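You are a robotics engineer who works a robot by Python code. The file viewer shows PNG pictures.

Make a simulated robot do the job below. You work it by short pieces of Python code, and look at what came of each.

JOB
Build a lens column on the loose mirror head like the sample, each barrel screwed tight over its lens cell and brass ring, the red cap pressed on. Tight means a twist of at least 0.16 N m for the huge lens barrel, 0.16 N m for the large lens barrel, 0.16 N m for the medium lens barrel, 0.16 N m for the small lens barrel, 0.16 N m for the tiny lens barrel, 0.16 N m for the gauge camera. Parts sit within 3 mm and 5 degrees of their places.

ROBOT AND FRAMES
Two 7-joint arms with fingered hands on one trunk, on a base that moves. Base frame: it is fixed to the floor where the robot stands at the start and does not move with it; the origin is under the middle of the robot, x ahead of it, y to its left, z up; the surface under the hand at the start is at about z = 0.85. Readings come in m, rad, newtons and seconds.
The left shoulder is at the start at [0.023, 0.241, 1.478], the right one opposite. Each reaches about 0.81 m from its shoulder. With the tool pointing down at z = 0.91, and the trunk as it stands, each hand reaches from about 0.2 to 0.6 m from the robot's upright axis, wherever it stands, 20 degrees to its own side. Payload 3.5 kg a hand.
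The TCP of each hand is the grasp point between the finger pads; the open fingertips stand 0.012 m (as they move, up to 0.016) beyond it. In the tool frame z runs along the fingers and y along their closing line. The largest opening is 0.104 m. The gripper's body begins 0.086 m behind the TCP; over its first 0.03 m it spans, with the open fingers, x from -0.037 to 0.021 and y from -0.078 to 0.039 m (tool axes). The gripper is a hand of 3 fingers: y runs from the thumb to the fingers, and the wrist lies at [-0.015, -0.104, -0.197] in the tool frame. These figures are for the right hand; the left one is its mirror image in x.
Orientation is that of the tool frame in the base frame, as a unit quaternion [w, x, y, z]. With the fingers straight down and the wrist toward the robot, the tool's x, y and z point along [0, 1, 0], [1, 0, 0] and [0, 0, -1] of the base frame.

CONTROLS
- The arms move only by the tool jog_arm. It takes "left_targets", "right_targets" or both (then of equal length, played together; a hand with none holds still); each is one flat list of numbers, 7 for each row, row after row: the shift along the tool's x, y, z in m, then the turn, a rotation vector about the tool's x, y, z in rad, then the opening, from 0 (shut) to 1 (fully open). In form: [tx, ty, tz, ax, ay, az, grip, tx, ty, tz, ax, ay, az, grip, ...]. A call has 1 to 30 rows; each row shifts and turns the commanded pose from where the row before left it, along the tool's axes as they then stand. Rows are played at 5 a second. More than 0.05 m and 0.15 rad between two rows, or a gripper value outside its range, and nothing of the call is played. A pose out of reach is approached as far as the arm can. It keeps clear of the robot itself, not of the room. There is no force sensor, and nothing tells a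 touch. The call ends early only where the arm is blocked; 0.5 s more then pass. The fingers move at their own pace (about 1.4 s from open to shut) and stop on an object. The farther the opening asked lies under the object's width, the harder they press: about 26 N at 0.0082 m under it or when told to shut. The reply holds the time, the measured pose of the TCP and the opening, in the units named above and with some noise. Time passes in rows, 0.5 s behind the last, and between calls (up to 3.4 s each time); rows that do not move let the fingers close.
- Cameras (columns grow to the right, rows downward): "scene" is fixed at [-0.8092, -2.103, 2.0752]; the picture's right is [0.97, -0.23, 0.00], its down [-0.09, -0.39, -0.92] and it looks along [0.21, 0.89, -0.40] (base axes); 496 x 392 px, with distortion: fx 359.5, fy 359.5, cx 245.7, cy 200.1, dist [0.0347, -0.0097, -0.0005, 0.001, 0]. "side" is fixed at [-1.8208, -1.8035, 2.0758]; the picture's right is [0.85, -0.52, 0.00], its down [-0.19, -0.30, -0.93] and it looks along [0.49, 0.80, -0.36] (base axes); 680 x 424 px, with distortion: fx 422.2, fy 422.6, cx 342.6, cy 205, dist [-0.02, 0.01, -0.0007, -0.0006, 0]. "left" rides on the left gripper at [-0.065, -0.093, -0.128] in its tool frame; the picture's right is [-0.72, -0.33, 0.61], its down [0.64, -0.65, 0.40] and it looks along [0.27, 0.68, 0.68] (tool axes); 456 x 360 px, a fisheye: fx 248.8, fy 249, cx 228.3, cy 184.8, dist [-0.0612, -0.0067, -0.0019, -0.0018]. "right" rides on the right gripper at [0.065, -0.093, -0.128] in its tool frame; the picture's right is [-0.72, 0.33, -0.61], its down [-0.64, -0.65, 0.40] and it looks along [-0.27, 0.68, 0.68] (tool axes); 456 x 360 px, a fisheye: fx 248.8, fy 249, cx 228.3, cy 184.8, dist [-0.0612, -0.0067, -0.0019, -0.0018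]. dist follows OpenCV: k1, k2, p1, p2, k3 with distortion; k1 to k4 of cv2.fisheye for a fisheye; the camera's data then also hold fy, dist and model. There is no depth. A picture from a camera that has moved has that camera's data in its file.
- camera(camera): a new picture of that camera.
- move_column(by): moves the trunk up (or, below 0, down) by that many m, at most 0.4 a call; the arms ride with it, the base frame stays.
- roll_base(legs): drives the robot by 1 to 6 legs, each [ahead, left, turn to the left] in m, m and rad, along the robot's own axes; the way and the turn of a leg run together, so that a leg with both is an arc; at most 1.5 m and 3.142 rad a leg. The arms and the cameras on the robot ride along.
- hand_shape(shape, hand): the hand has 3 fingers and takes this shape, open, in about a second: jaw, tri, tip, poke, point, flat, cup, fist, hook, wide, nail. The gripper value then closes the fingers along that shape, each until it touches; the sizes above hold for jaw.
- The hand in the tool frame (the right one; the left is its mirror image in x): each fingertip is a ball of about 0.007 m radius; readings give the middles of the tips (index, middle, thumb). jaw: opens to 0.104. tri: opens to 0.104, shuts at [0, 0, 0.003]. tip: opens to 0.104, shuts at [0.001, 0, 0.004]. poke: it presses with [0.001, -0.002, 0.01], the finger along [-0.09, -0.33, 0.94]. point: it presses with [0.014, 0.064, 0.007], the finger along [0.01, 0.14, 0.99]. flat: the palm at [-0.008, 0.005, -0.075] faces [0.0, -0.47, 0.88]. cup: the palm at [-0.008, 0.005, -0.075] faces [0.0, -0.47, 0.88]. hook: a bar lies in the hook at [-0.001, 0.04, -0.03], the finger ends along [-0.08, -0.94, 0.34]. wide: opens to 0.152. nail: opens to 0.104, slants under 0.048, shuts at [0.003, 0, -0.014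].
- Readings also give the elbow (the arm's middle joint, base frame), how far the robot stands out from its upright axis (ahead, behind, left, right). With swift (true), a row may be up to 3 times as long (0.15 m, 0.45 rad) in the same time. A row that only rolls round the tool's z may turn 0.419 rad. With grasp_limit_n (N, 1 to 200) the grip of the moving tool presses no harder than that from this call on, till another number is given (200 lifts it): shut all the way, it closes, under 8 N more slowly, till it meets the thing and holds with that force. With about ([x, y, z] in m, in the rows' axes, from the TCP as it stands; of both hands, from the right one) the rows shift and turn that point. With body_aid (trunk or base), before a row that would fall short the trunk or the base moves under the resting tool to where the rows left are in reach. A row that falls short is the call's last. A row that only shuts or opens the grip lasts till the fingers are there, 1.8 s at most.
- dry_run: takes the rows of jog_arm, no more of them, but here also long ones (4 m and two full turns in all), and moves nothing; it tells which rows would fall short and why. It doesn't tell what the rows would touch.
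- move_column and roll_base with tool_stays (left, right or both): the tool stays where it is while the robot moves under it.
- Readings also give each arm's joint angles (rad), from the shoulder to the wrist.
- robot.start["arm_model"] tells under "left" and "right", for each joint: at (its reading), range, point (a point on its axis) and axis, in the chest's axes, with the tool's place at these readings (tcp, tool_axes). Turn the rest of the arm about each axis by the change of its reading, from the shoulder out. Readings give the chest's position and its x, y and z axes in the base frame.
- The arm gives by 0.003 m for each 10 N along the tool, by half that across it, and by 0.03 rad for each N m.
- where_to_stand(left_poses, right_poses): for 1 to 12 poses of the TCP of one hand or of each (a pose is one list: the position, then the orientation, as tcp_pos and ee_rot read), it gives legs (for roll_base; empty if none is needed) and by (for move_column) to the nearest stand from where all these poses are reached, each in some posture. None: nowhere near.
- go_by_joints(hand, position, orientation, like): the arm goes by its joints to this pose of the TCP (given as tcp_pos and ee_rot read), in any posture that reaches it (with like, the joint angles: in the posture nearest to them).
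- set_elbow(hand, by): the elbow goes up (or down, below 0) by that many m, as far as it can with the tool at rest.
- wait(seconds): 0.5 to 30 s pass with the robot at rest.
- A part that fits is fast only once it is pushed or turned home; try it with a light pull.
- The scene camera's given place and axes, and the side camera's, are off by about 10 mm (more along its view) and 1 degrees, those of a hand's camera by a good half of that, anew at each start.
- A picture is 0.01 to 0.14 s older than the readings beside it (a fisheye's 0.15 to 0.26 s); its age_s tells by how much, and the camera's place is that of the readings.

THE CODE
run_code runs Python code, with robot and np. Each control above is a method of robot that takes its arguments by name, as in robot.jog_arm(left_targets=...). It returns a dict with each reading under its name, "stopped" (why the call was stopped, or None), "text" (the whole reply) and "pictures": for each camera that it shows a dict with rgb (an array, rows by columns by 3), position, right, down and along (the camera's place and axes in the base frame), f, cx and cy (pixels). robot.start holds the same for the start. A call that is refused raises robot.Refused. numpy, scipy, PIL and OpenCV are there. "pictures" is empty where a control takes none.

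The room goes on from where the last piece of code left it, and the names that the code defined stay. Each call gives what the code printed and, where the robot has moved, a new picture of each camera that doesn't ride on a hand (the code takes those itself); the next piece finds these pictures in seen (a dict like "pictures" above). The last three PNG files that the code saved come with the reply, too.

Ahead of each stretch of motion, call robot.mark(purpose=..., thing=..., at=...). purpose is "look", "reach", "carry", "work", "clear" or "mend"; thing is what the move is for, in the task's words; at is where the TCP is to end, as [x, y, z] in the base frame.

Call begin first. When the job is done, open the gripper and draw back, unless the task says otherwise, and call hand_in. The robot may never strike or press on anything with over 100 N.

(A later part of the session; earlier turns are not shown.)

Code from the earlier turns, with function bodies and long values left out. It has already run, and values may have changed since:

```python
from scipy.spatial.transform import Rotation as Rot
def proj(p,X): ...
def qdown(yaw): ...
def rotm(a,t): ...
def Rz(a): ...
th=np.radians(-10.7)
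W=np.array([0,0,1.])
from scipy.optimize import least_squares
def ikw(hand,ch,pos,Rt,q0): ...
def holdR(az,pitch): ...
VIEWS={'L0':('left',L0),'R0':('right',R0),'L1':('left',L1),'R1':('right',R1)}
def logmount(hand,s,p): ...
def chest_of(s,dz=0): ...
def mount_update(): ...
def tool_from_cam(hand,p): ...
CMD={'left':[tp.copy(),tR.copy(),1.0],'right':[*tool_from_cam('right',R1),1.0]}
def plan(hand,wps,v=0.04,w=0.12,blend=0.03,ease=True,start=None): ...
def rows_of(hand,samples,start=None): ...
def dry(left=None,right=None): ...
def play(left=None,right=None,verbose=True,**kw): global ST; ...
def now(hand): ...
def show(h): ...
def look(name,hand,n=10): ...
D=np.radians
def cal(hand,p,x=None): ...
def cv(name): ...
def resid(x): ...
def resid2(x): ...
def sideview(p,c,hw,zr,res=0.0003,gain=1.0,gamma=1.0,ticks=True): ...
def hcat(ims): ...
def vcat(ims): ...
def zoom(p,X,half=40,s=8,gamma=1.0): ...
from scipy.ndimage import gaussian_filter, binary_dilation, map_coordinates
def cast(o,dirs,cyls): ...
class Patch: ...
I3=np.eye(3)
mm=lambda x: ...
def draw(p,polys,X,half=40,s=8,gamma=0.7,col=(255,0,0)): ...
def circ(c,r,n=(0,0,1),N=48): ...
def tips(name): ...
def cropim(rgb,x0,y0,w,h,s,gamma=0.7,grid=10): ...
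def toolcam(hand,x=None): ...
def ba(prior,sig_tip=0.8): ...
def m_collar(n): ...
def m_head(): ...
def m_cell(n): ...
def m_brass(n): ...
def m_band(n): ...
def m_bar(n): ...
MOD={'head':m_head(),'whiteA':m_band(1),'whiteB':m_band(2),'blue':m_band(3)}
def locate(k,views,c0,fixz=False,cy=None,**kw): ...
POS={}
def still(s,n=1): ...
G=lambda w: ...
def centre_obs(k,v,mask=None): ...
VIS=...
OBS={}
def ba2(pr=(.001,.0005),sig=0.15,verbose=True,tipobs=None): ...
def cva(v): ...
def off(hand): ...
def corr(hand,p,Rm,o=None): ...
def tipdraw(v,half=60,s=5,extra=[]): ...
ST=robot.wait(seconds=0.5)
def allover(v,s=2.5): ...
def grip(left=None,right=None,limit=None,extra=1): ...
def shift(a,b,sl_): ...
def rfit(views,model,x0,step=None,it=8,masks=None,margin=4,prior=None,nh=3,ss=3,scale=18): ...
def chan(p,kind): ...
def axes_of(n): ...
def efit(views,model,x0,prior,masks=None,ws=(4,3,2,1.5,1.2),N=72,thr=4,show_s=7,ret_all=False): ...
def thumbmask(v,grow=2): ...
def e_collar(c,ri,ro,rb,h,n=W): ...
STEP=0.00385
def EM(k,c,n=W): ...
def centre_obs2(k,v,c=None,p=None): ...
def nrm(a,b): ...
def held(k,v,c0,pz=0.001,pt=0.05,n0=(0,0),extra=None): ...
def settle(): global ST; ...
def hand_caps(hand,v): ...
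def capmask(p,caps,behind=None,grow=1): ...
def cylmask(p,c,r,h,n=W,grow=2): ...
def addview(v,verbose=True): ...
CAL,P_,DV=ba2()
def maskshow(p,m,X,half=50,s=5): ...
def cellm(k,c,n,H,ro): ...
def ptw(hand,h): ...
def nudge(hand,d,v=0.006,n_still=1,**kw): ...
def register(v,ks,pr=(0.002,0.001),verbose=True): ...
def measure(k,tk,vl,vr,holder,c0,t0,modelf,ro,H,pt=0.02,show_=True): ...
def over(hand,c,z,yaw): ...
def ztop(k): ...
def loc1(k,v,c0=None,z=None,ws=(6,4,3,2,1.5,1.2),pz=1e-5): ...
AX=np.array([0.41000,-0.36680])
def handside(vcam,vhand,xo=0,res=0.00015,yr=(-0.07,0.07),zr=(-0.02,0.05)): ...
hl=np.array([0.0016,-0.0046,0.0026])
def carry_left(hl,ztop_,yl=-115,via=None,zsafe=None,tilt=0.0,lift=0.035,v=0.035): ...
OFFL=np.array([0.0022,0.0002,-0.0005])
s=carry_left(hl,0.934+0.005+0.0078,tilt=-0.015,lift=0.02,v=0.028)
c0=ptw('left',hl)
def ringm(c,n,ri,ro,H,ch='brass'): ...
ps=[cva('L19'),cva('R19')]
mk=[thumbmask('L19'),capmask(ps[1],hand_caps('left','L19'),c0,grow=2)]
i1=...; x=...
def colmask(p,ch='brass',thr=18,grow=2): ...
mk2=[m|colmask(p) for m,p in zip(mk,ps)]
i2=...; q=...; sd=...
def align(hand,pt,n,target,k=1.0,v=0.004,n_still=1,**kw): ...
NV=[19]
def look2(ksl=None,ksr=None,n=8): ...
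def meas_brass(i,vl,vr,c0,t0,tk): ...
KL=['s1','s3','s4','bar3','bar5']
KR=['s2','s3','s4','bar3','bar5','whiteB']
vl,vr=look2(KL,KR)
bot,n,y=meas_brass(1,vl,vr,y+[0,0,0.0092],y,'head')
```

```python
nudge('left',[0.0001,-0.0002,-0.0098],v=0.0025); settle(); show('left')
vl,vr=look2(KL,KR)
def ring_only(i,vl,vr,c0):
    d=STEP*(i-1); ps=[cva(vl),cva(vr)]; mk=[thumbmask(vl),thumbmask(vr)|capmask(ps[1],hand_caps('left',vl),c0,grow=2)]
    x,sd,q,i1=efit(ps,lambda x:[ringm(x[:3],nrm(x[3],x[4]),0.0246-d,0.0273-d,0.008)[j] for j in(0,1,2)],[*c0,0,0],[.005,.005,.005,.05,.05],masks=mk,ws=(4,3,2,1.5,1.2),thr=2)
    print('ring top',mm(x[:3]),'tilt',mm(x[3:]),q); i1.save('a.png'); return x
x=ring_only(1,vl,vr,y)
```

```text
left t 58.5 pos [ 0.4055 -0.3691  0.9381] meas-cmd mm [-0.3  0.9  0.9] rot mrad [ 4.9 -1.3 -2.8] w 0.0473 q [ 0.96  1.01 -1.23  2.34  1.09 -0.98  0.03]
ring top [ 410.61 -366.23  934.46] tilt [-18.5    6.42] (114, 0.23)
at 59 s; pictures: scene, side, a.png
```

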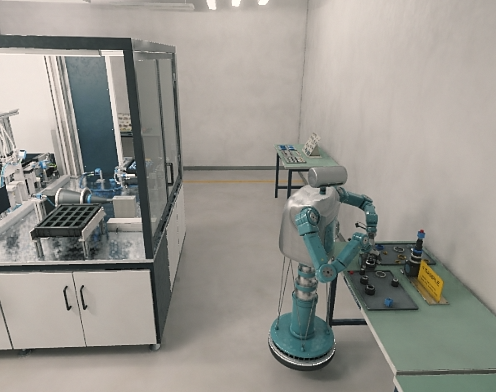

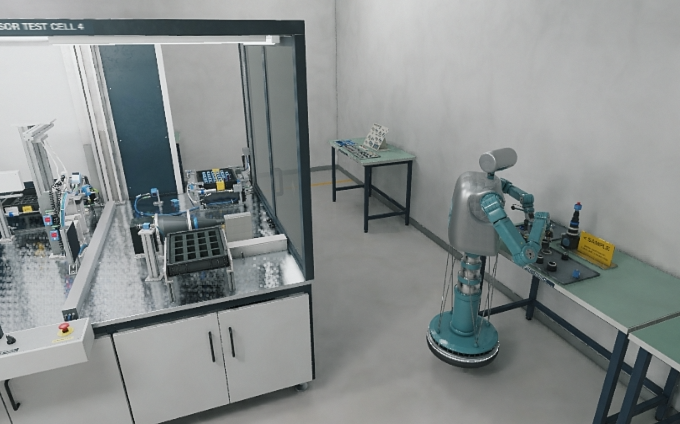

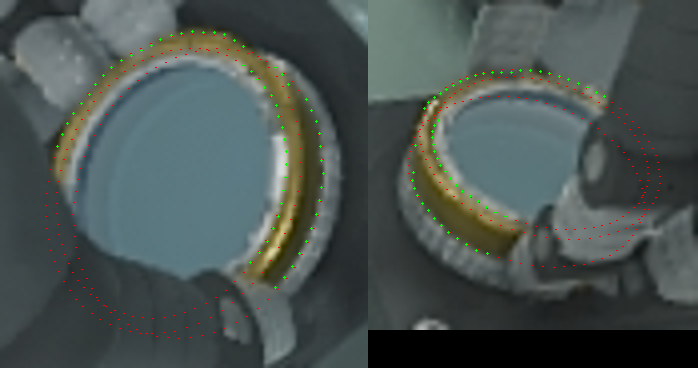

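```python
def spheres(hand,p,Rm,w):
    sx=1 if hand=='right' else -1; h=w/2+0.007; out=[]
    for i,t in enumerate([np.array([0.006*sx,h,0.004]),np.array([-0.011*sx,h,0.004]),np.array([0,-h,0.003])]):
        if i<2: ch=[t,t+[0,0.010,-0.011],np.array([t[0]*1.3,0.034+h*0.45,-0.028]),np.array([t[0]*1.6,0.035,-0.075])]; rr=[0.0075,0.0095,0.011,0.012]
        else: ch=[t,t+[0,-0.005,-0.016],np.array([0,t[1]*0.5-0.028,-0.05]),np.array([0,-0.035,-0.09])]; rr=[0.008,0.010,0.012,0.017]
        for a,b,r0,r1 in zip(ch[:-1],ch[1:],rr[:-1],rr[1:]):
            for s in(0,0.33,0.67): out.append((*(a+(b-a)*s),r0+(r1-r0)*s))
    for c in[(-0.008,0.015,-0.10,0.028),(-0.008,-0.02,-0.108,0.03),(-0.008,-0.05,-0.125,0.036),(-0.015,-0.071,-0.153,0.042),(-0.015,-0.104,-0.197,0.048),(0.065,-0.093,-0.128,0.02),(0.03,-0.085,-0.14,0.015)]:
        out.append((c[0]*sx,c[1],c[2],c[3]))
    o=np.array(out); return np.c_[o[:,:3]@Rm.T+p,o[:,3]]
def d_cyl(S,c,r,z0,z1):
    dr=np.hypot(S[:,0]-c[0],S[:,1]-c[1])-r; dz=np.maximum(z0-S[:,2],S[:,2]-z1)
    return np.hypot(np.maximum(dr,0),np.maximum(dz,0))+np.minimum(np.maximum(dr,dz),0)-S[:,3]
def d_box(S,c,yaw,h):
    q=np.abs((S[:,:3]-c)@Rz(yaw))-h; return np.linalg.norm(np.maximum(q,0),axis=1)+np.minimum(q.max(1),0)-S[:,3]
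HYAW=D(-18.7); COL=[(0.0275,0.92,0.934)]; GONE={'cell1','brass1','bar1','head','s1','s2','s3','s4','tscrew'}
POS['cap']=np.array([0.273,-0.429,0.868])
def clear(hand,samples,other=None,skip=(),start=True):
    best={}; seq=([tuple(CMD[hand])] if start else [])+list(samples); ch=chest_of(ST); sh=ch[0]+ch[1]@[0.02,0.2405*(1 if hand=='left' else -1),0]; wd=[]
    for i in range(len(seq)):
      for f in((0.5,1) if i else (1,)):
        a,b=seq[max(i-1,0)],seq[i]; p=a[0]+(b[0]-a[0])*f; Rm=a[1]@Rot.from_rotvec(Rot.from_matrix(a[1].T@b[1]).as_rotvec()*f).as_matrix()
        S=spheres(hand,p,Rm,max(b[2]*0.104,ST[hand+'_width'] if b[2]==0 else 0)); d={}
        d['tray']=(S[:,2]-S[:,3]-0.8546).min(); d['cube']=d_box(S,np.r_[AX,0.886],HYAW,np.array([0.039,0.039,0.035])).min()
        d['column']=min(d_cyl(S,AX,*c).min() for c in COL); d['sample']=min(d_cyl(S,(0.639,-0.508),0.055,0.85,0.93).min(),d_cyl(S,(0.639,-0.508),0.033,0.85,1.155).min())
        d['sign']=d_box(S,np.array([0.60,-0.675,0.90]),th,np.array([0.02,0.11,0.07])).min()
        Sc=np.c_[(S[:,:3]-ch[0])@ch[1],S[:,3]]; d['chest']=d_box(Sc,np.array([-0.01,0,-0.12]),0,np.array([0.14,0.17,0.22])).min()
        for k,c in POS.items():
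            if k not in GONE and '@' not in k: d[k]=d_cyl(S,c,max(m[0] for m in MOD[k]) if k in MOD else 0.02 if k=='cam' else 0.009,0.85,c[2]+0.002).min()
        if other is not None:
            o=other[min(max(i-1,0),len(other)-1)]; oh='left' if hand=='right' else 'right'; So=spheres(oh,o[0],o[1],max(o[2]*0.104,ST[oh+'_width']))
            d['other']=(np.linalg.norm(S[:,None,:3]-So[None,:,:3],axis=2)-S[:,None,3]-So[None,:,3]).min()
        wd.append(np.linalg.norm(p+Rm@[0.015 if hand=='left' else -0.015,-0.104,-0.197]-sh))
        for k,v in d.items():
            if k not in skip and (k not in best or v<best[k][0]): best[k]=(v,i)
    print(hand,'rows',len(samples),'wrist %.3f..%.3f'%(min(wd),max(wd)),' '.join('%s %.0f@%d'%(k,v*1e3,i) for k,(v,i) in sorted(best.items(),key=lambda t:t[1][0])[:7] if v<0.06))
def Rmix(Ra,Rb,f): return Ra@Rot.from_rotvec(Rot.from_matrix(Ra.T@Rb).as_rotvec()*f).as_matrix()
def holdpose(pitch=25,z=0.899,side=0.021):
    Rh=holdR(HYAW-np.pi/2,D(pitch)); lv=np.array([-np.sin(HYAW),np.cos(HYAW),0]); return np.r_[AX,z]+side*lv+0.0011*Rh[:,1],Rh
AX=np.array([0.4100,-0.3669])
ph,Rh=holdpose(); p,Rm,g=CMD['left']; g0=G(0.068)
def to_hold(p,Rm,g0,ph,Rh,up=0.03):
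    pre=ph-0.05*Rh[:,2]
    return plan('left',[(p+[0,0,up],None,g0),(np.array([AX[0]+0.06,AX[1]+0.055,max(0.965,(p[2]+up)*0.7+0.3*pre[2])]),Rmix(Rm,Rh,0.45),1.0),(pre+[0.008,0,0.004],Rmix(Rm,Rh,0.97),1.0),(ph-0.025*Rh[:,2],Rh,1.0),(ph,Rh,1.0)],start=(p,Rm,g0),w=0.13)
sl=to_hold(p,Rm,g0,ph,Rh)
clear('left',sl,[CMD['right']],start=False); dry(sl)
```

```text
left rows 18 wrist 0.268..0.297 cube 10@16 column 15@0 tray 25@17 chest 44@16
dry every row is in reach
at 59 s; pictures: scene, side
```

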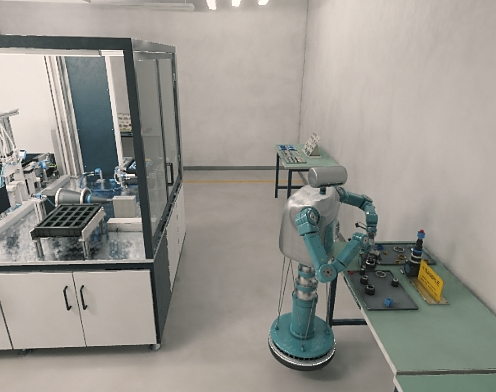

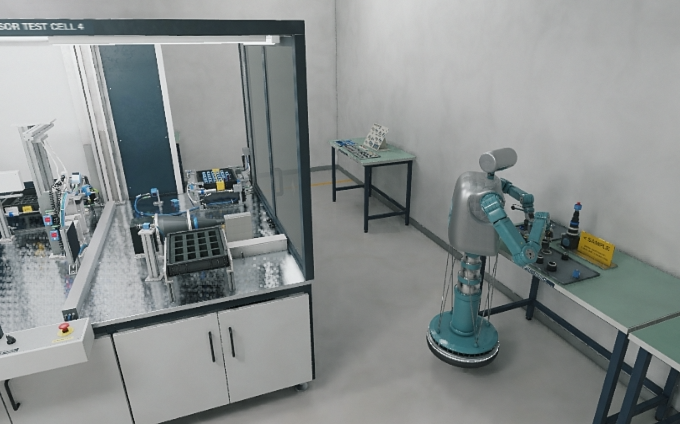

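```python
robot.mark(purpose='reach',thing='mirror head, to hold it',at=[float(v) for v in ph])
play(left=[(p,Rm,g0)]+still(sl,1),verbose=False); settle(); show('left'); print(ST['left_fingertips'],ST['left_elbow'],ST['chest position'])
vl,vr=look2(None,KR)
allover(vl).save('b.png'); allover(vr).save('c.png')
x,sd,q,i1=efit([cva(vr)],lambda x:[ringm(x[:3],nrm(x[3],x[4]),0.0246,0.0273,0.008)[j] for j in(0,1,2)],[*AX,0.9333,0,0],[.0005,.0005,.005,.05,.05],ws=(3,2,1.5,1.2),thr=2); print(mm(x),q); i1.save('a.png')
```

```text
left t 65.8 pos [ 0.4188 -0.3449  0.8982] meas-cmd mm [ 1.   2.5 -0.8] rot mrad [ 2.6 -3.5 -3.7] w 0.102 q [-0.64  0.26 -0.02  2.28  0.81 -0.38  0.61]
[[-0.0056, 0.0589, 0.0031], [0.0112, 0.059, 0.0043], [-0.0016, -0.0591, 0.0011]] [0.2194, 0.0861, 1.0109] [0.1049, -0.2455, 1.2462]
[ 411.14 -366.09  934.1   -12.5    -2.33] (97, 0.18)
at 66 s; pictures: scene, side, b.png, c.png, a.png
```

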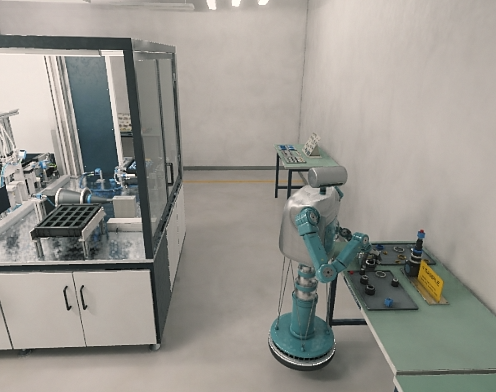

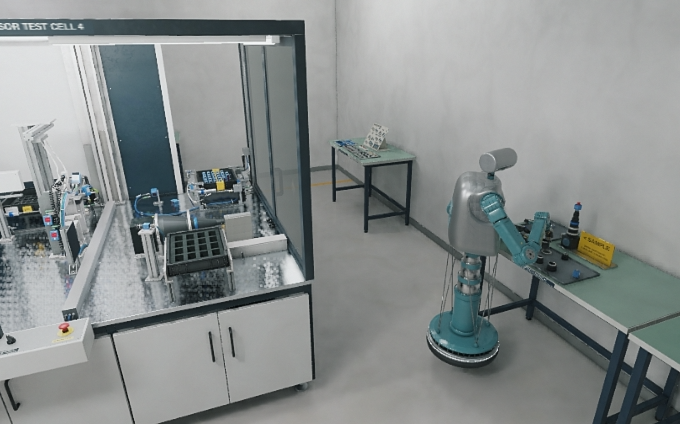

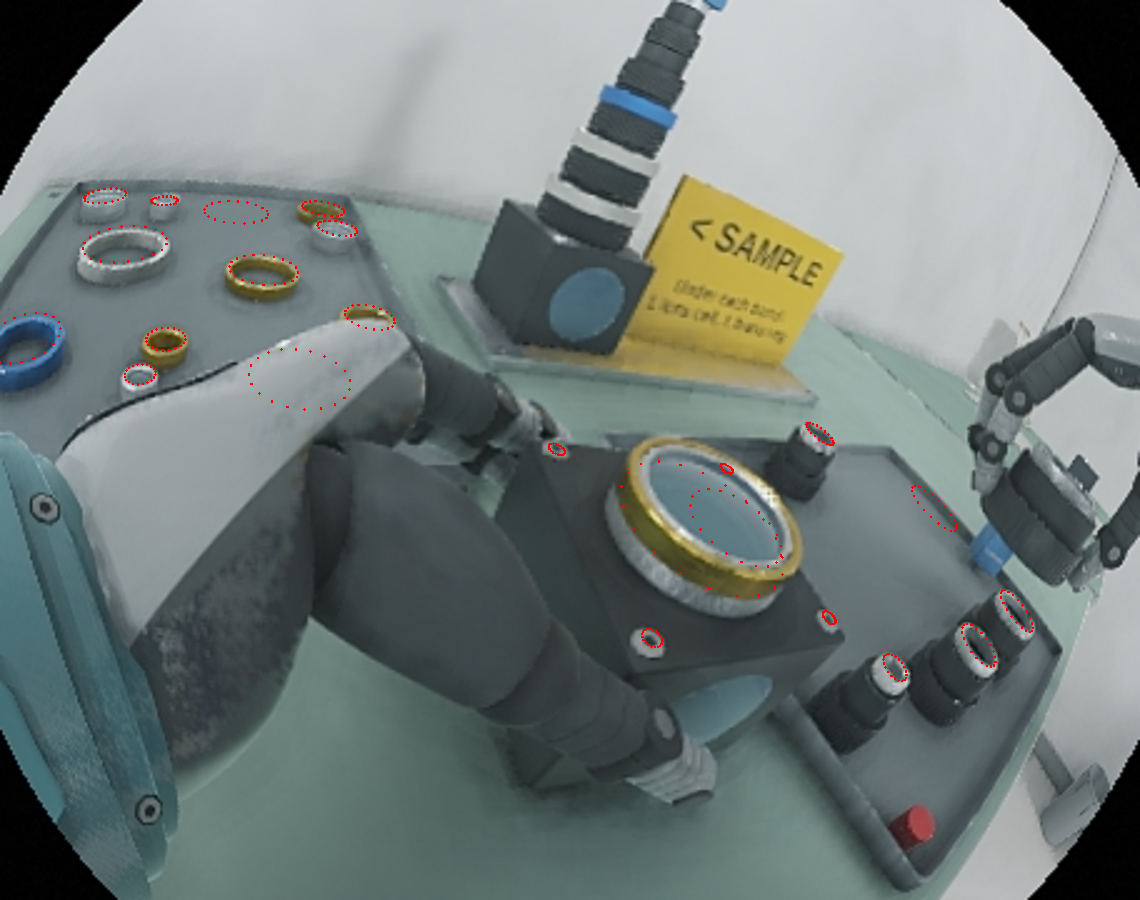

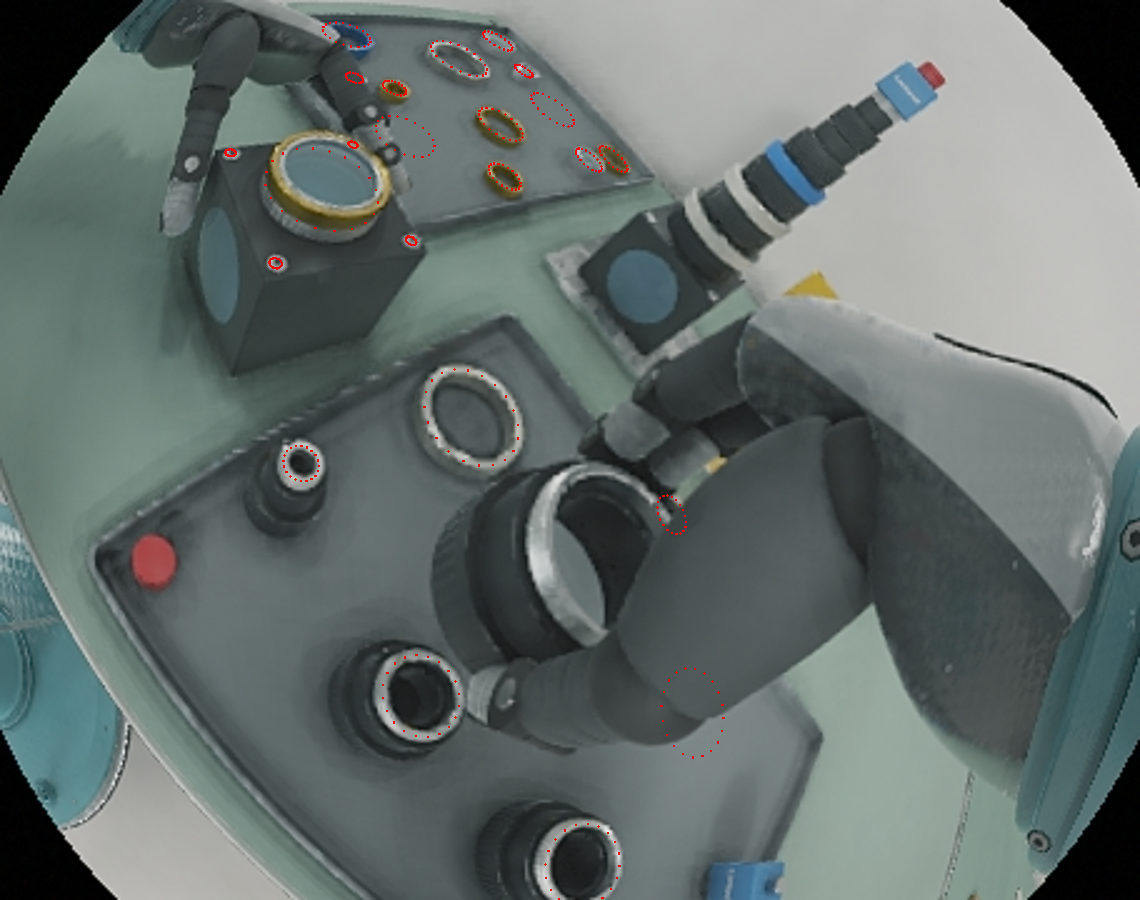

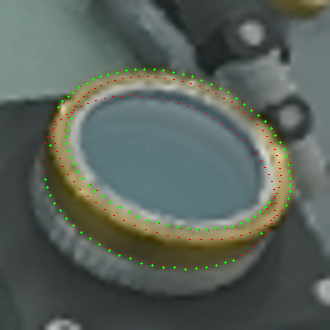

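```python
VIS[vl]=['s1','s3','s4','bar3','bar4','bar5','brass2','brass5','cell5','cell3']; addview(vl)
for v,ks in(('L11',['brass3','cell3','cell2','brass2']),('L14',['brass3','cell3','cell2']),('L19',['s1','s3','s4','bar3','bar5'])):
    VIS[v]=ks; addview(v)
OBS.pop(('L0','cell2'));OBS.pop(('L0','cell3'))
for k in['cell2','cell3']: OBS[('L0',k)]=centre_obs2(k,'L0')[0]
POS['brass1']=np.array([0.8014,-0.329,0.863])
CAL,P_,DV_=ba2(pr=(.002,.0008)); DV.update(DV_); POS.update(P_)
for k in P_: print(k,mm(P_[k]),end='; ')
print()
ch=chest_of(ST); q=ST['right_joint angles']
for yaw in range(0,150,15):
    q,e1,e2=ikw('right',ch,[0.41,-0.367,0.945],qdown(D(yaw)),q); print(yaw,np.round(q,2),round(e1,4),round(e2,3))
q=ST['right_joint angles']
for yaw in range(0,-70,-15):
    q,e1,e2=ikw('right',ch,[0.41,-0.367,0.945],qdown(D(yaw)),q); print(yaw,np.round(q,2),round(e1,4),round(e2,3))
```

```text
L22 s1[-0.4, -0.4, 0.1] s3[0.2, 0.5, -1.1] s4[-0.4, 1.1, -1.2] bar3[0.7, 0.1, -2.4] bar4[-0.2, 0.4, -30.4] bar5[0.7, 0.9, -2.3] brass2[-1.0, 1.1, 0.1] brass5[-0.9, 1.0, -3.8] cell5[-0.8, 1.0, -1.6] cell3[-2.2, 0.7, 26.3] 
L11 brass3[-0.0, 0.1, -0.9] cell3[0.0, -0.0, -1.9] cell2[0.0, 0.0, 0.0] brass2[-1.4, 1.4, 0.9] 
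L14 brass3[0.1, -1.2, -1.0] cell3[0.1, -1.3, -1.5] cell2[0.8, -1.2, 0.5] 
L19 s1[0.2, -0.3, -1.8] s3[0.3, 0.1, -0.9] s4[0.0, 0.4, -1.9] bar3[-0.4, -0.3, 0.0] bar5[0.1, 0.1, 0.1] 
cost 104.17529676335923 384 px 0.07954403579291863 [-0.1  0.8  0.1 -0.2  1.  -0.6 -0.2 -0.4]
[-5.   3.8  2.4 -3.5 -0.4 -2.2 -1.7 -5.8 -0.3  0.7  2.8  3.6]
[1.4 1.2 1.6 0.4 0.4 0.7 1.7 1.7 1.7 0.5 0.5 0.9]
L0 [-1.6  1.9 -1.1  0.2 -0.5 -0.5]
L11 [ 0.4 -1.   0.3  0.8  0.2  0.7]
L14 [ 0.2  0.  -0.  -0.   0.3 -0.1]
L19 [ 0.4  1.  -0.2  0.3 -0.1 -0.2]
L22 [ 0.4 -1.5 -0.7 -0.  -0.5  0.2]
L3 [-0.1 -0.7  0.1  1.2  0.6  1.9]
L4 [-0.1 -1.2 -0.7 -0.4  0.2 -0.2]
L6 [-0.1 -0.6  1.5 -0.8 -0.   0.4]
L8 [-0.1  2.1  1.1 -0.3  0.2 -0.3]
R0 [ 1.6  1.8 -1.7  0.4  0.  -0.7]
R3 [-0.7 -0.1  0.4 -0.1  0.5  0.5]
R4 [-0.2 -1.2  0.6  0.  -0.1 -0. ]
R6 [ 0.3  0.6 -1.  -0.4 -0.8 -0.6]
R8 [-0.6  0.   1.  -0.7 -0.1 -0.2]
bar1 [ 372.67 -649.4   893.09]; bar2 [ 278.79 -624.54  893.33]; bar3 [ 299.93 -531.79  892.85]; bar4 [ 459.21 -592.04  893.37]; bar5 [ 334.89 -447.65  892.72]; blue [ 629.61 -178.51  864.85]; brass1 [ 801.55 -330.05  862.55]; brass2 [ 691.06 -328.51  862.17]; brass3 [ 814.28 -404.85  862.04]; brass4 [ 629.28 -376.89  862.29]; brass5 [ 617.1  -259.86  861.66]; cell1 [ 567.97 -315.78  867.55]; cell2 [ 833.47 -215.98  868.95]; cell3 [ 753.98 -396.43  867.54]; cell5 [ 580.35 -243.89  867.42]; head [ 409.8  -367.15  924.72]; s1 [ 451.92 -346.86  919.62]; s2 [ 430.08 -409.22  920.32]; s3 [ 367.53 -387.58  920.36]; s4 [ 389.39 -325.12  920.33]; whiteA [ 733.87 -237.49  865.18]; whiteB [ 436.77 -484.37  864.26]; 
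0 [ 1.01  0.04 -1.4   1.95  0.47 -1.52  0.89] 0.0 0.0
15 [ 1.16  0.11 -1.47  1.93  0.68 -1.28  0.72] 0.0 0.0
30 [ 1.2   0.14 -1.47  1.87  0.89 -1.13  0.4 ] 0.0 0.0
45 [ 1.22  0.14 -1.45  1.78  1.13 -1.06  0.02] 0.0 0.0
60 [ 1.23  0.1  -1.42  1.65  1.37 -1.09 -0.38] 0.0 0.0
75 [ 1.24  0.04 -1.4   1.51  1.56 -1.18 -0.74] 0.0 0.0
90 [ 1.27 -0.04 -1.41  1.35  1.7  -1.31 -1.06] 0.0 0.0
105 [ 1.32 -0.14 -1.44  1.18  1.81 -1.44 -1.36] 0.0 0.0
120 [ 1.36 -0.25 -1.49  1.    1.88 -1.58 -1.64] 0.0 0.0
135 [ 1.4  -0.37 -1.54  0.82  1.9  -1.72 -1.92] 0.0 0.0
0 [ 1.01  0.04 -1.4   1.95  0.47 -1.52  0.89] 0.0 0.0
-15 [ 1.2  -0.02 -1.58  1.93  0.5  -1.6   1.34] 0.0 0.0
-30 [ 1.37 -0.13 -1.71  1.87  0.62 -1.68  1.73] 0.0 0.0
-45 [ 1.48 -0.24 -1.79  1.78  0.79 -1.74  2.04] 0.0 0.0
-60 [ 1.54 -0.34 -1.83  1.66  0.95 -1.8   2.29] 0.0 0.0
at 66 s; pictures: none, as the robot has not moved
```

```python
robot.mark(purpose='work',thing='mirror head, hold it still',at=[float(v) for v in ph])
grip(left=0.0,limit=20,extra=2); print(ST['left_fingertips'])
vl,vr=look2(['bar3','bar5','brass2','brass5','cell5'],['bar3','bar5','whiteB','bar2','brass2','brass4'])
def headpose(vs,verbose=True):
    """x,y,yaw of the head from its screws, in registered views"""
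    S0={k:SREL[k] for k in SREL}; obs=[]
    for v,ks in vs:
        for k in ks: obs.append((cva(v),k,centre_obs(k,v)[0]))
    f=lambda x:np.concatenate([proj(p,np.r_[x[:2],0]+Rz(x[2])@S0[k])-uv for p,k,uv in obs])/0.15
    s=least_squares(f,[*AX,HYAW],loss='soft_l1',x_scale=[1e-3,1e-3,1e-2])
    if verbose: print('head',mm(s.x[:2]),np.degrees(s.x[2]).round(2),'res px',np.abs(s.fun).max().round(2)*0.15)
    return s.x
def sethead(x):
    global AX,HYAW
    AX=np.array(x[:2]); HYAW=x[2]
    for k in SREL: POS[k]=np.r_[AX,0]+Rz(HYAW)@SREL[k]
    POS['head'][:2]=AX
SREL={k:Rz(-HYAW)@(POS[k]-np.r_[POS['head'][:2],0]) for k in['s1','s2','s3','s4']}; print({k:mm(v) for k,v in SREL.items()})
x=headpose([(vl,['s1','s3','s4']),(vr,['s2','s3','s4'])]); sethead(x)
# barrel in the right hand, seen by both
tpR,RtR=tool_from_cam('right',VIEWS[vr][1]); c0=tpR+RtR@np.array([0.0008,-0.0025,-0.0242])
ps=[cva(vl),cva(vr)]
x,sd,q,im=efit([ps[1]],lambda x:EM('bar1',x[:3]),c0,[.005,.005,.001],masks=[thumbmask(vr)]); hr=RtR.T@(x-tpR); print(mm(hr),q)
xx,_,_=held('bar1','R7',POS['bar1'],pt=1e-4,pz=1e-4); xx,_,_=held('bar1',vr,c0,pt=1e-4,pz=1e-4)
hcat([im,zoom(ps[0],np.r_[AX,0.92],70,4,.7)]).save('a.png')
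def turn_samples(start,pivot,ang,dz=0.0,w=0.14,ease=True,g=None):
    p,Rm,g0=start; n=int(np.ceil(abs(ang)/w+(1 if ease else 0))); wt=np.ones(n)
    if ease and n>2: wt[0]=0.55; wt[-1]=0.45
    fs=np.cumsum(wt)/wt.sum(); pv=np.r_[pivot[:2],0]
    return [(pv+Rz(ang*f)@(p-pv)+[0,0,dz*f],Rz(ang*f)@Rm,g0 if g is None else g) for f in fs]
st_=(np.r_[AX,0.9205+0.016],qdown(D(105)),G(0.075))
clear('right',[st_]+turn_samples(st_,AX,D(-135)),[CMD['left']],start=False,skip=['column','cube'])
```

```text
left t 67.9 pos [ 0.4181 -0.344   0.8997] meas-cmd mm [0.4 3.4 0.7] rot mrad [ 0.4 -8.6  1.4] w 0.0839 q [-0.64  0.26 -0.02  2.28  0.81 -0.38  0.61]
[[-0.0063, 0.0433, 0.0045], [0.011, 0.0446, 0.0037], [0.0003, -0.0482, 0.0051]]
{'s1': array([ 33.4 ,  32.72, 919.62]), 's2': array([ 32.7 , -33.35, 920.32]), 's3': array([-33.49, -32.9 , 920.36]), 's4': array([-32.81,  33.26, 920.33])}
head [ 409.87 -367.25] -18.98 res px 0.8865
[ -0.9   -1.93 -23.84] (72, 0.24)
bar1 world [ 372.91 -648.61  893.15] tilt mrad [-0. -0.] sd [0.14 0.05 0.14 0.1  0.1 ] (79, 0.26) in tool [ -0.3   -0.52 -23.86] [1.73 3.2 ]
bar1 world [ 324.69 -524.74  987.5 ] tilt mrad [ 0. -0.] sd [0.11 0.06 0.1  0.1  0.1 ] (72, 0.25) in tool [ -0.71  -1.41 -24.19] [ 2.65 -0.11]
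right rows 19 wrist 0.377..0.515 other 7@9 chest 37@18 bar5 55@8
at 68 s; pictures: scene, side, a.png
```

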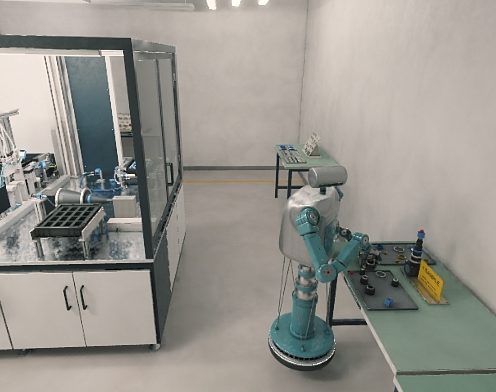

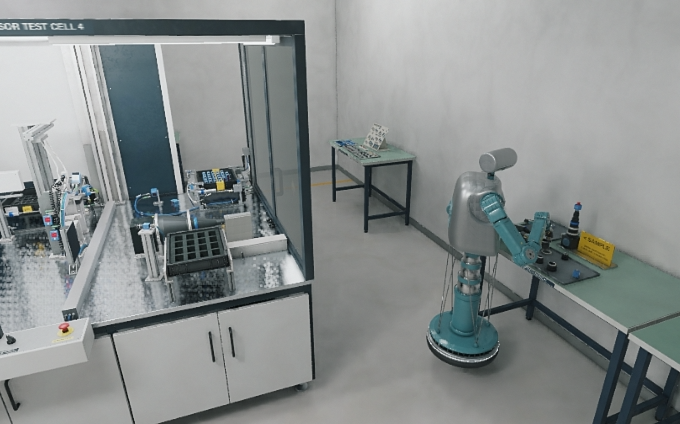

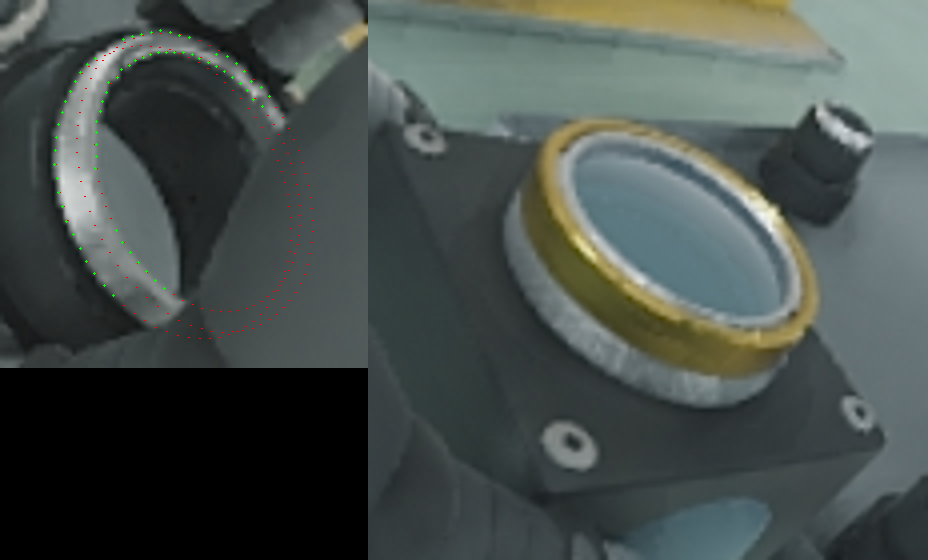

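```python
hr=np.array([-0.0008,-0.0015,-0.024]); HB=0.039
OFFR=np.array([0.001,0.0015,-0.0015])
Rw=qdown(D(88)); tc=np.r_[AX,0.9335+0.005+HB]-Rw@hr-OFFR
sr=plan('right',[(np.r_[tc[:2],tc[2]+0.018],Rw,None),(tc,Rw,None)],v=0.03,blend=0.012)
sr=sr[:-1]+[(tc+[0,0,0.004],Rw,0.0),sr[-1]]
clear('right',sr,[CMD['left']]); dry(right=sr)
robot.mark(purpose='carry',thing='huge lens barrel',at=[float(AX[0]),float(AX[1]),0.938])
play(right=still(sr,1),verbose=False); settle(); show('right'); show('left')
vl,vr=look2()
allover(vl).save('b.png'); allover(vr).save('c.png')
```

```text
right rows 15 wrist 0.310..0.481 column 11@15 cube 22@15 other 36@15 bar3 59@0
dry every row is in reach
right t 71.7 pos [ 0.4078 -0.3653  0.9535] meas-cmd mm [-0.3  1.9 -1.5] rot mrad [ 2.2 -0.2 -1.1] w 0.0545 q [ 1.14 -0.06 -1.23  1.39  1.52 -1.45 -1.  ]
left t 71.7 pos [ 0.4185 -0.3442  0.8996] meas-cmd mm [0.8 3.2 0.6] rot mrad [ 3.7 -4.3 -0.5] w 0.0833 q [-0.64  0.26 -0.02  2.28  0.81 -0.38  0.61]
at 72 s; pictures: scene, side, b.png, c.png
```

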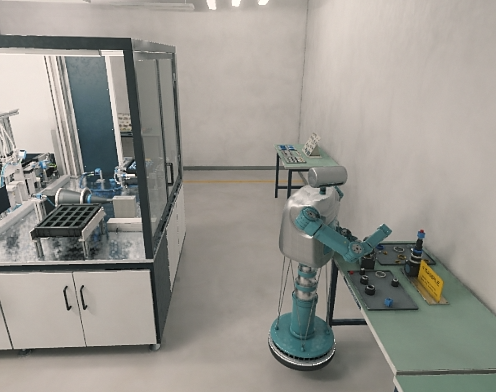

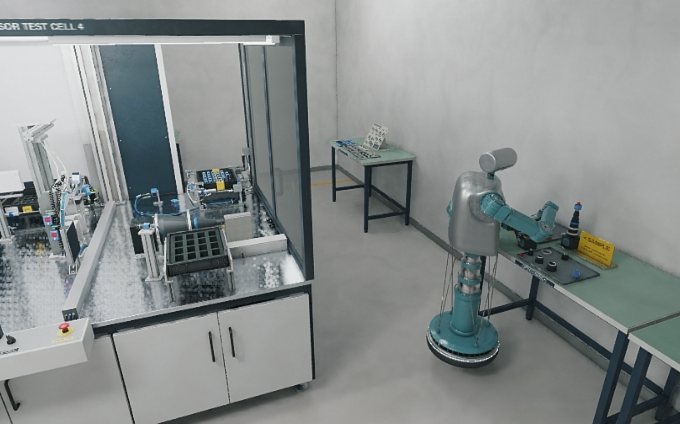

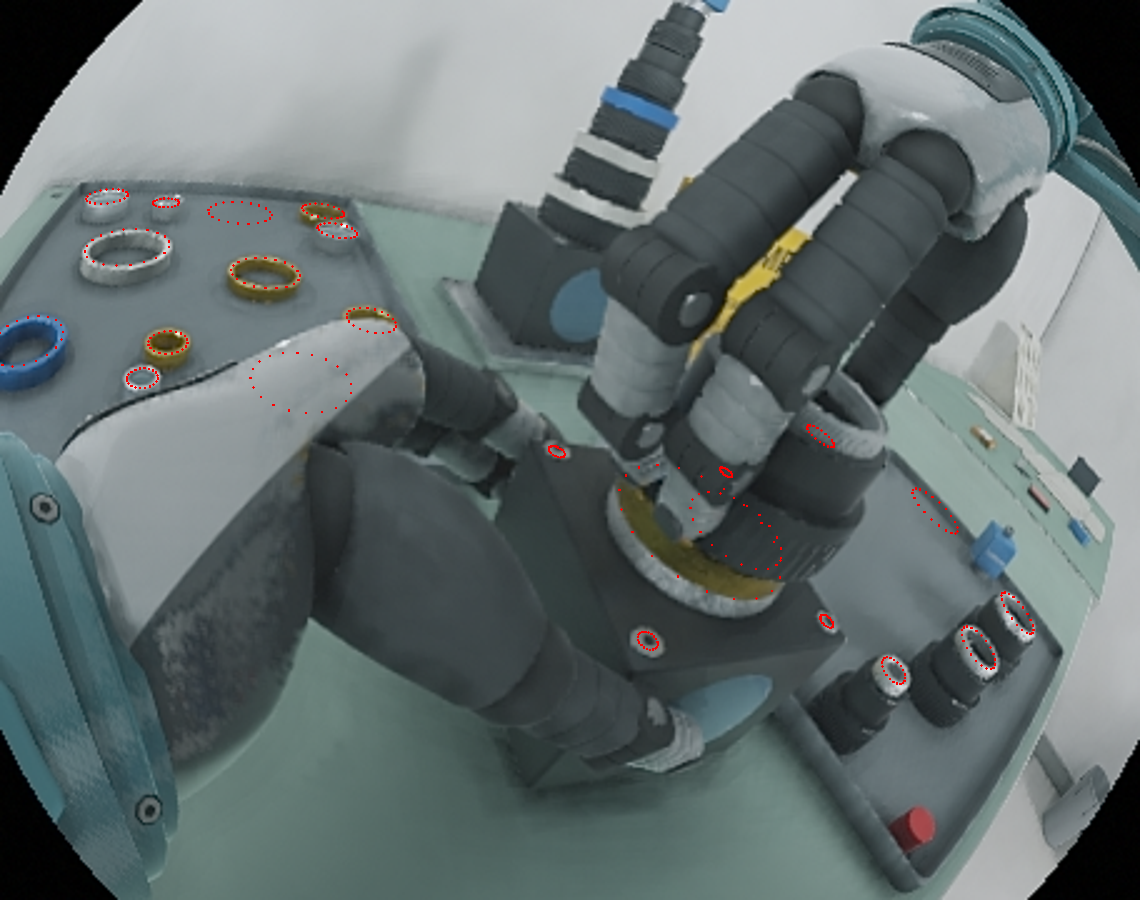

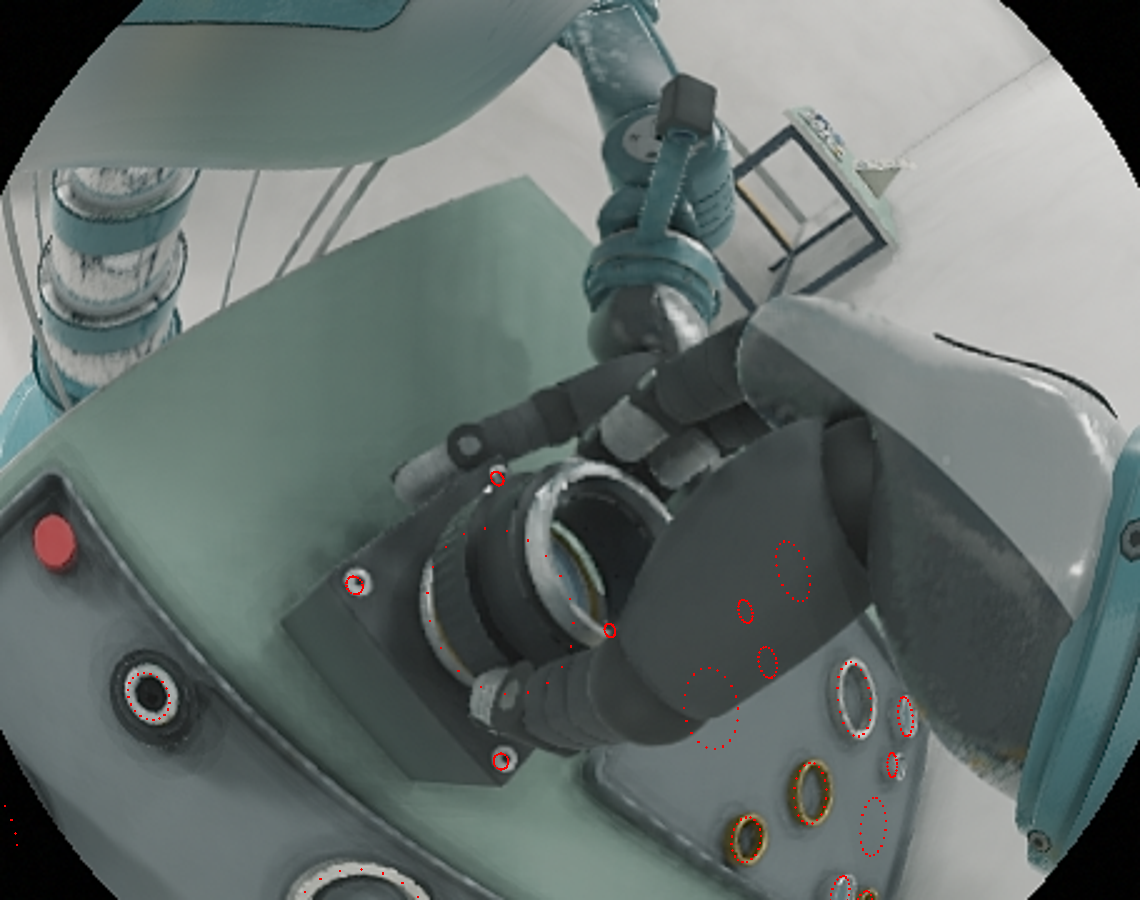

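```python
register(vl,['s1','s3','s4','bar3','bar5','brass2','brass5']); register(vr,['s2','s3','bar5','brass2','brass4'])
def barm(i,c,n,H=0.039,rf=None):
    rf=0.0314-STEP*(i-1) if rf is None else rf; c=np.array(c)
    return EM('bar%d'%i,c,n)+[(c-H*n,n,rf,1,'near','red')]
def meas_bar(i,vl,vr,c0,free=False,pt=0.03):
    ps=[cva(vl),cva(vr)]; mk=[thumbmask(vl)|capmask(ps[0],hand_caps('right',vr),c0,grow=4),thumbmask(vr)]
    if free: x,sd,q,im=efit(ps,lambda x:barm(i,x[:3],nrm(x[3],x[4]),x[5],x[6]),[*c0,0,0,HB,0.0314-STEP*(i-1)],[.005,.005,.005,pt,pt,.002,.001],masks=mk,ws=(4,3,2,1.5,1.2),thr=3,N=96)
    else: x,sd,q,im=efit(ps,lambda x:barm(i,x[:3],nrm(x[3],x[4]),HB),[*c0,0,0],[.005,.005,.005,pt,pt],masks=mk,ws=(4,3,2,1.5,1.2),thr=3,N=96)
    n=nrm(x[3],x[4]); bot=x[:3]-(x[5] if free else HB)*n
    print('bar',mm(x),'sd',mm(sd),q,'bottom',mm(bot),'-AX',mm(bot[:2]-AX)); im.save('a.png'); return x,bot,n
x,bot,n=meas_bar(1,vl,vr,ptw('right',hr),free=True)
x,bot,n=meas_bar(1,vl,vr,ptw('right',hr))
hcat([sideview(cva(vl),AX,0.05,(0.89,1.0),0.00018,gamma=.6),sideview(cva(vr),AX,0.05,(0.89,1.0),0.00018,gamma=.6)]).save('b.png')
```

```text
L24 pre px [[-0.24, 1.41], [-0.94, 0.2], [-0.1, 0.07], [-0.78, -0.09], [-0.88, -0.3], [0.5, 0.05], [0.56, 0.23]] adj [-1.02 -2.63  1.2   0.05 -1.06 -1.44] post 0.79
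R24 pre px [[-1.61, 1.21], [-1.46, 1.53], [-0.75, 1.13], [-1.7, 0.63], [-1.63, 0.53]] adj [-1.4   4.25  0.82  0.65 -0.84 -1.15] post 0.11
bar [ 408.27 -367.93  976.34  -21.11    3.68   40.16   30.67] sd [0.06 0.05 0.07 4.65 2.35 0.25 0.22] (215, 0.34) bottom [ 409.12 -368.08  936.19] -AX [-0.75 -0.83]
bar [ 408.3  -367.93  976.37  -25.86    2.87] sd [0.05 0.05 0.06 3.52 2.25] (214, 0.33) bottom [ 409.31 -368.04  937.39] -AX [-0.56 -0.79]
at 72 s; pictures: a.png, b.png
```

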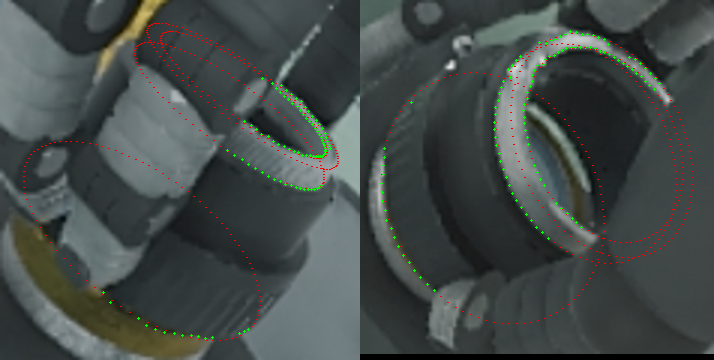

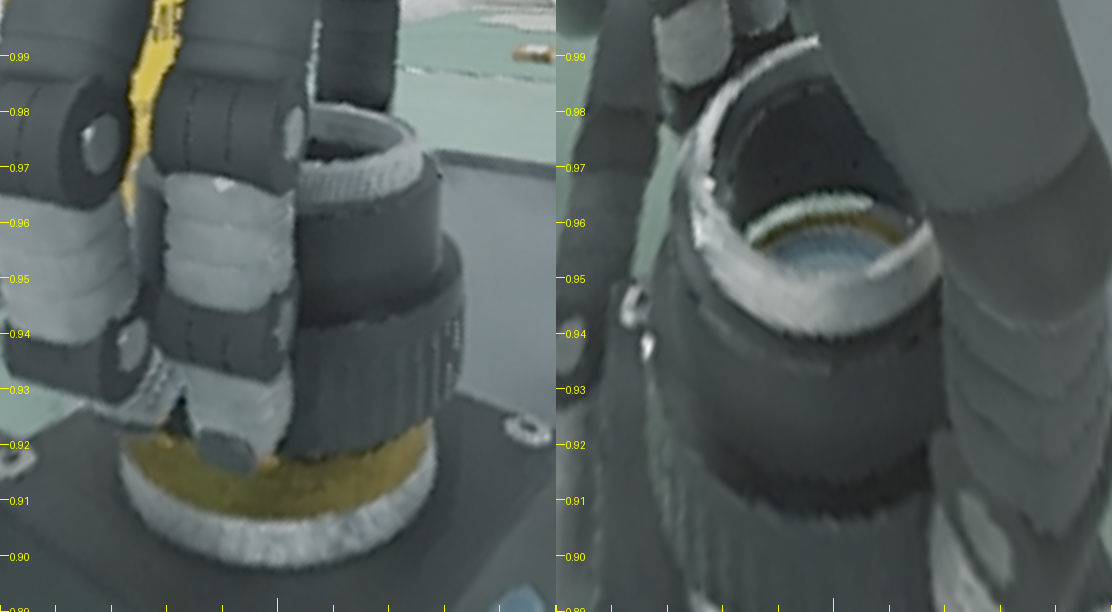

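```python
HB=0.040
def barm(i,c,n,H=0.040,rf=None):
    rf=0.0309-STEP*(i-1) if rf is None else rf; c=np.array(c)
    return EM('bar%d'%i,c,n)+[(c-H*n,n,rf,1,'near','red')]
x,bot,n=meas_bar(1,vl,vr,x[:3])
align('right',bot,n,np.r_[AX,0.9345],k=0.9); settle(); show('right')
KLH=['s1','s3','s4','bar3','bar5','brass2','brass5']; KRH=['s2','s3','bar5','brass2','brass4']
vl,vr=look2(KLH,KRH)
x,bot,n=meas_bar(1,vl,vr,np.r_[AX,0.9745])
```

```text
bar [ 408.29 -367.94  976.38  -25.61    2.67] sd [0.05 0.05 0.06 3.26 2.26] (214, 0.33) bottom [ 409.32 -368.04  936.4 ] -AX [-0.55 -0.79]
right t 72.8 pos [ 0.4088 -0.3641  0.9509] meas-cmd mm [-0.3  2.4 -2.2] rot mrad [ 2.6 -5.9  0.1] w 0.0545 q [ 1.16 -0.07 -1.26  1.35  1.56 -1.43 -1.01]
bar [ 409.33 -367.18  974.54  -10.59    6.25] sd [0.05 0.06 0.06 3.01 2.1 ] (218, 0.38) bottom [ 409.75 -367.43  934.55] -AX [-0.12 -0.18]
at 73 s; pictures: scene, side, a.png
```

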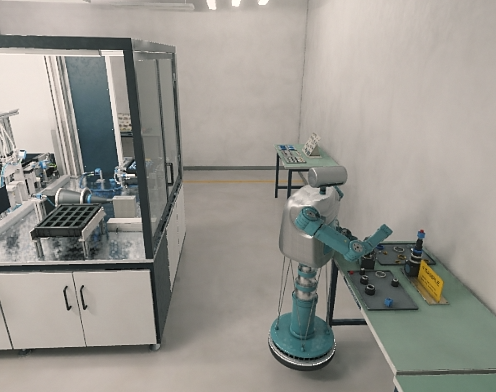

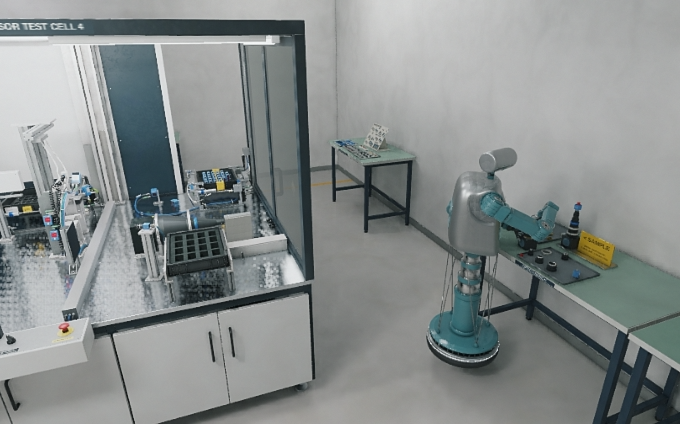

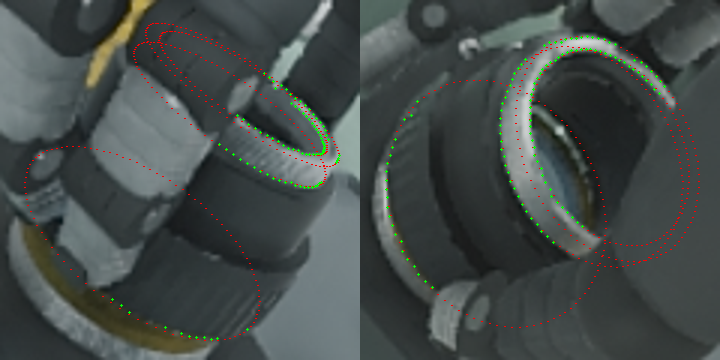

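```python
align('right',bot,n,np.r_[AX,0.9225],k=0.6,v=0.0025); settle(); show('right')
vl,vr=look2(KLH,KRH)
x,bot,n=meas_bar(1,vl,vr,np.r_[AX,0.964])
hcat([sideview(cva(vl),AX,0.05,(0.89,1.0),0.00018,gamma=.6),sideview(cva(vr),AX,0.05,(0.89,1.0),0.00018,gamma=.6)]).save('b.png')
```

```text
right t 74.7 pos [ 0.4101 -0.3649  0.939 ] meas-cmd mm [ 0.8  1.5 -2.1] rot mrad [ 3.3 -5.1 -1.5] w 0.0539 q [ 1.25 -0.05 -1.4   1.33  1.69 -1.31 -1.04]
bar [ 409.85 -367.38  961.97  -15.51    2.94] sd [0.04 0.06 0.07 5.08 2.17] (197, 0.29) bottom [ 410.47 -367.5   921.98] -AX [ 0.6  -0.25]
at 75 s; pictures: scene, side, a.png, b.png
```

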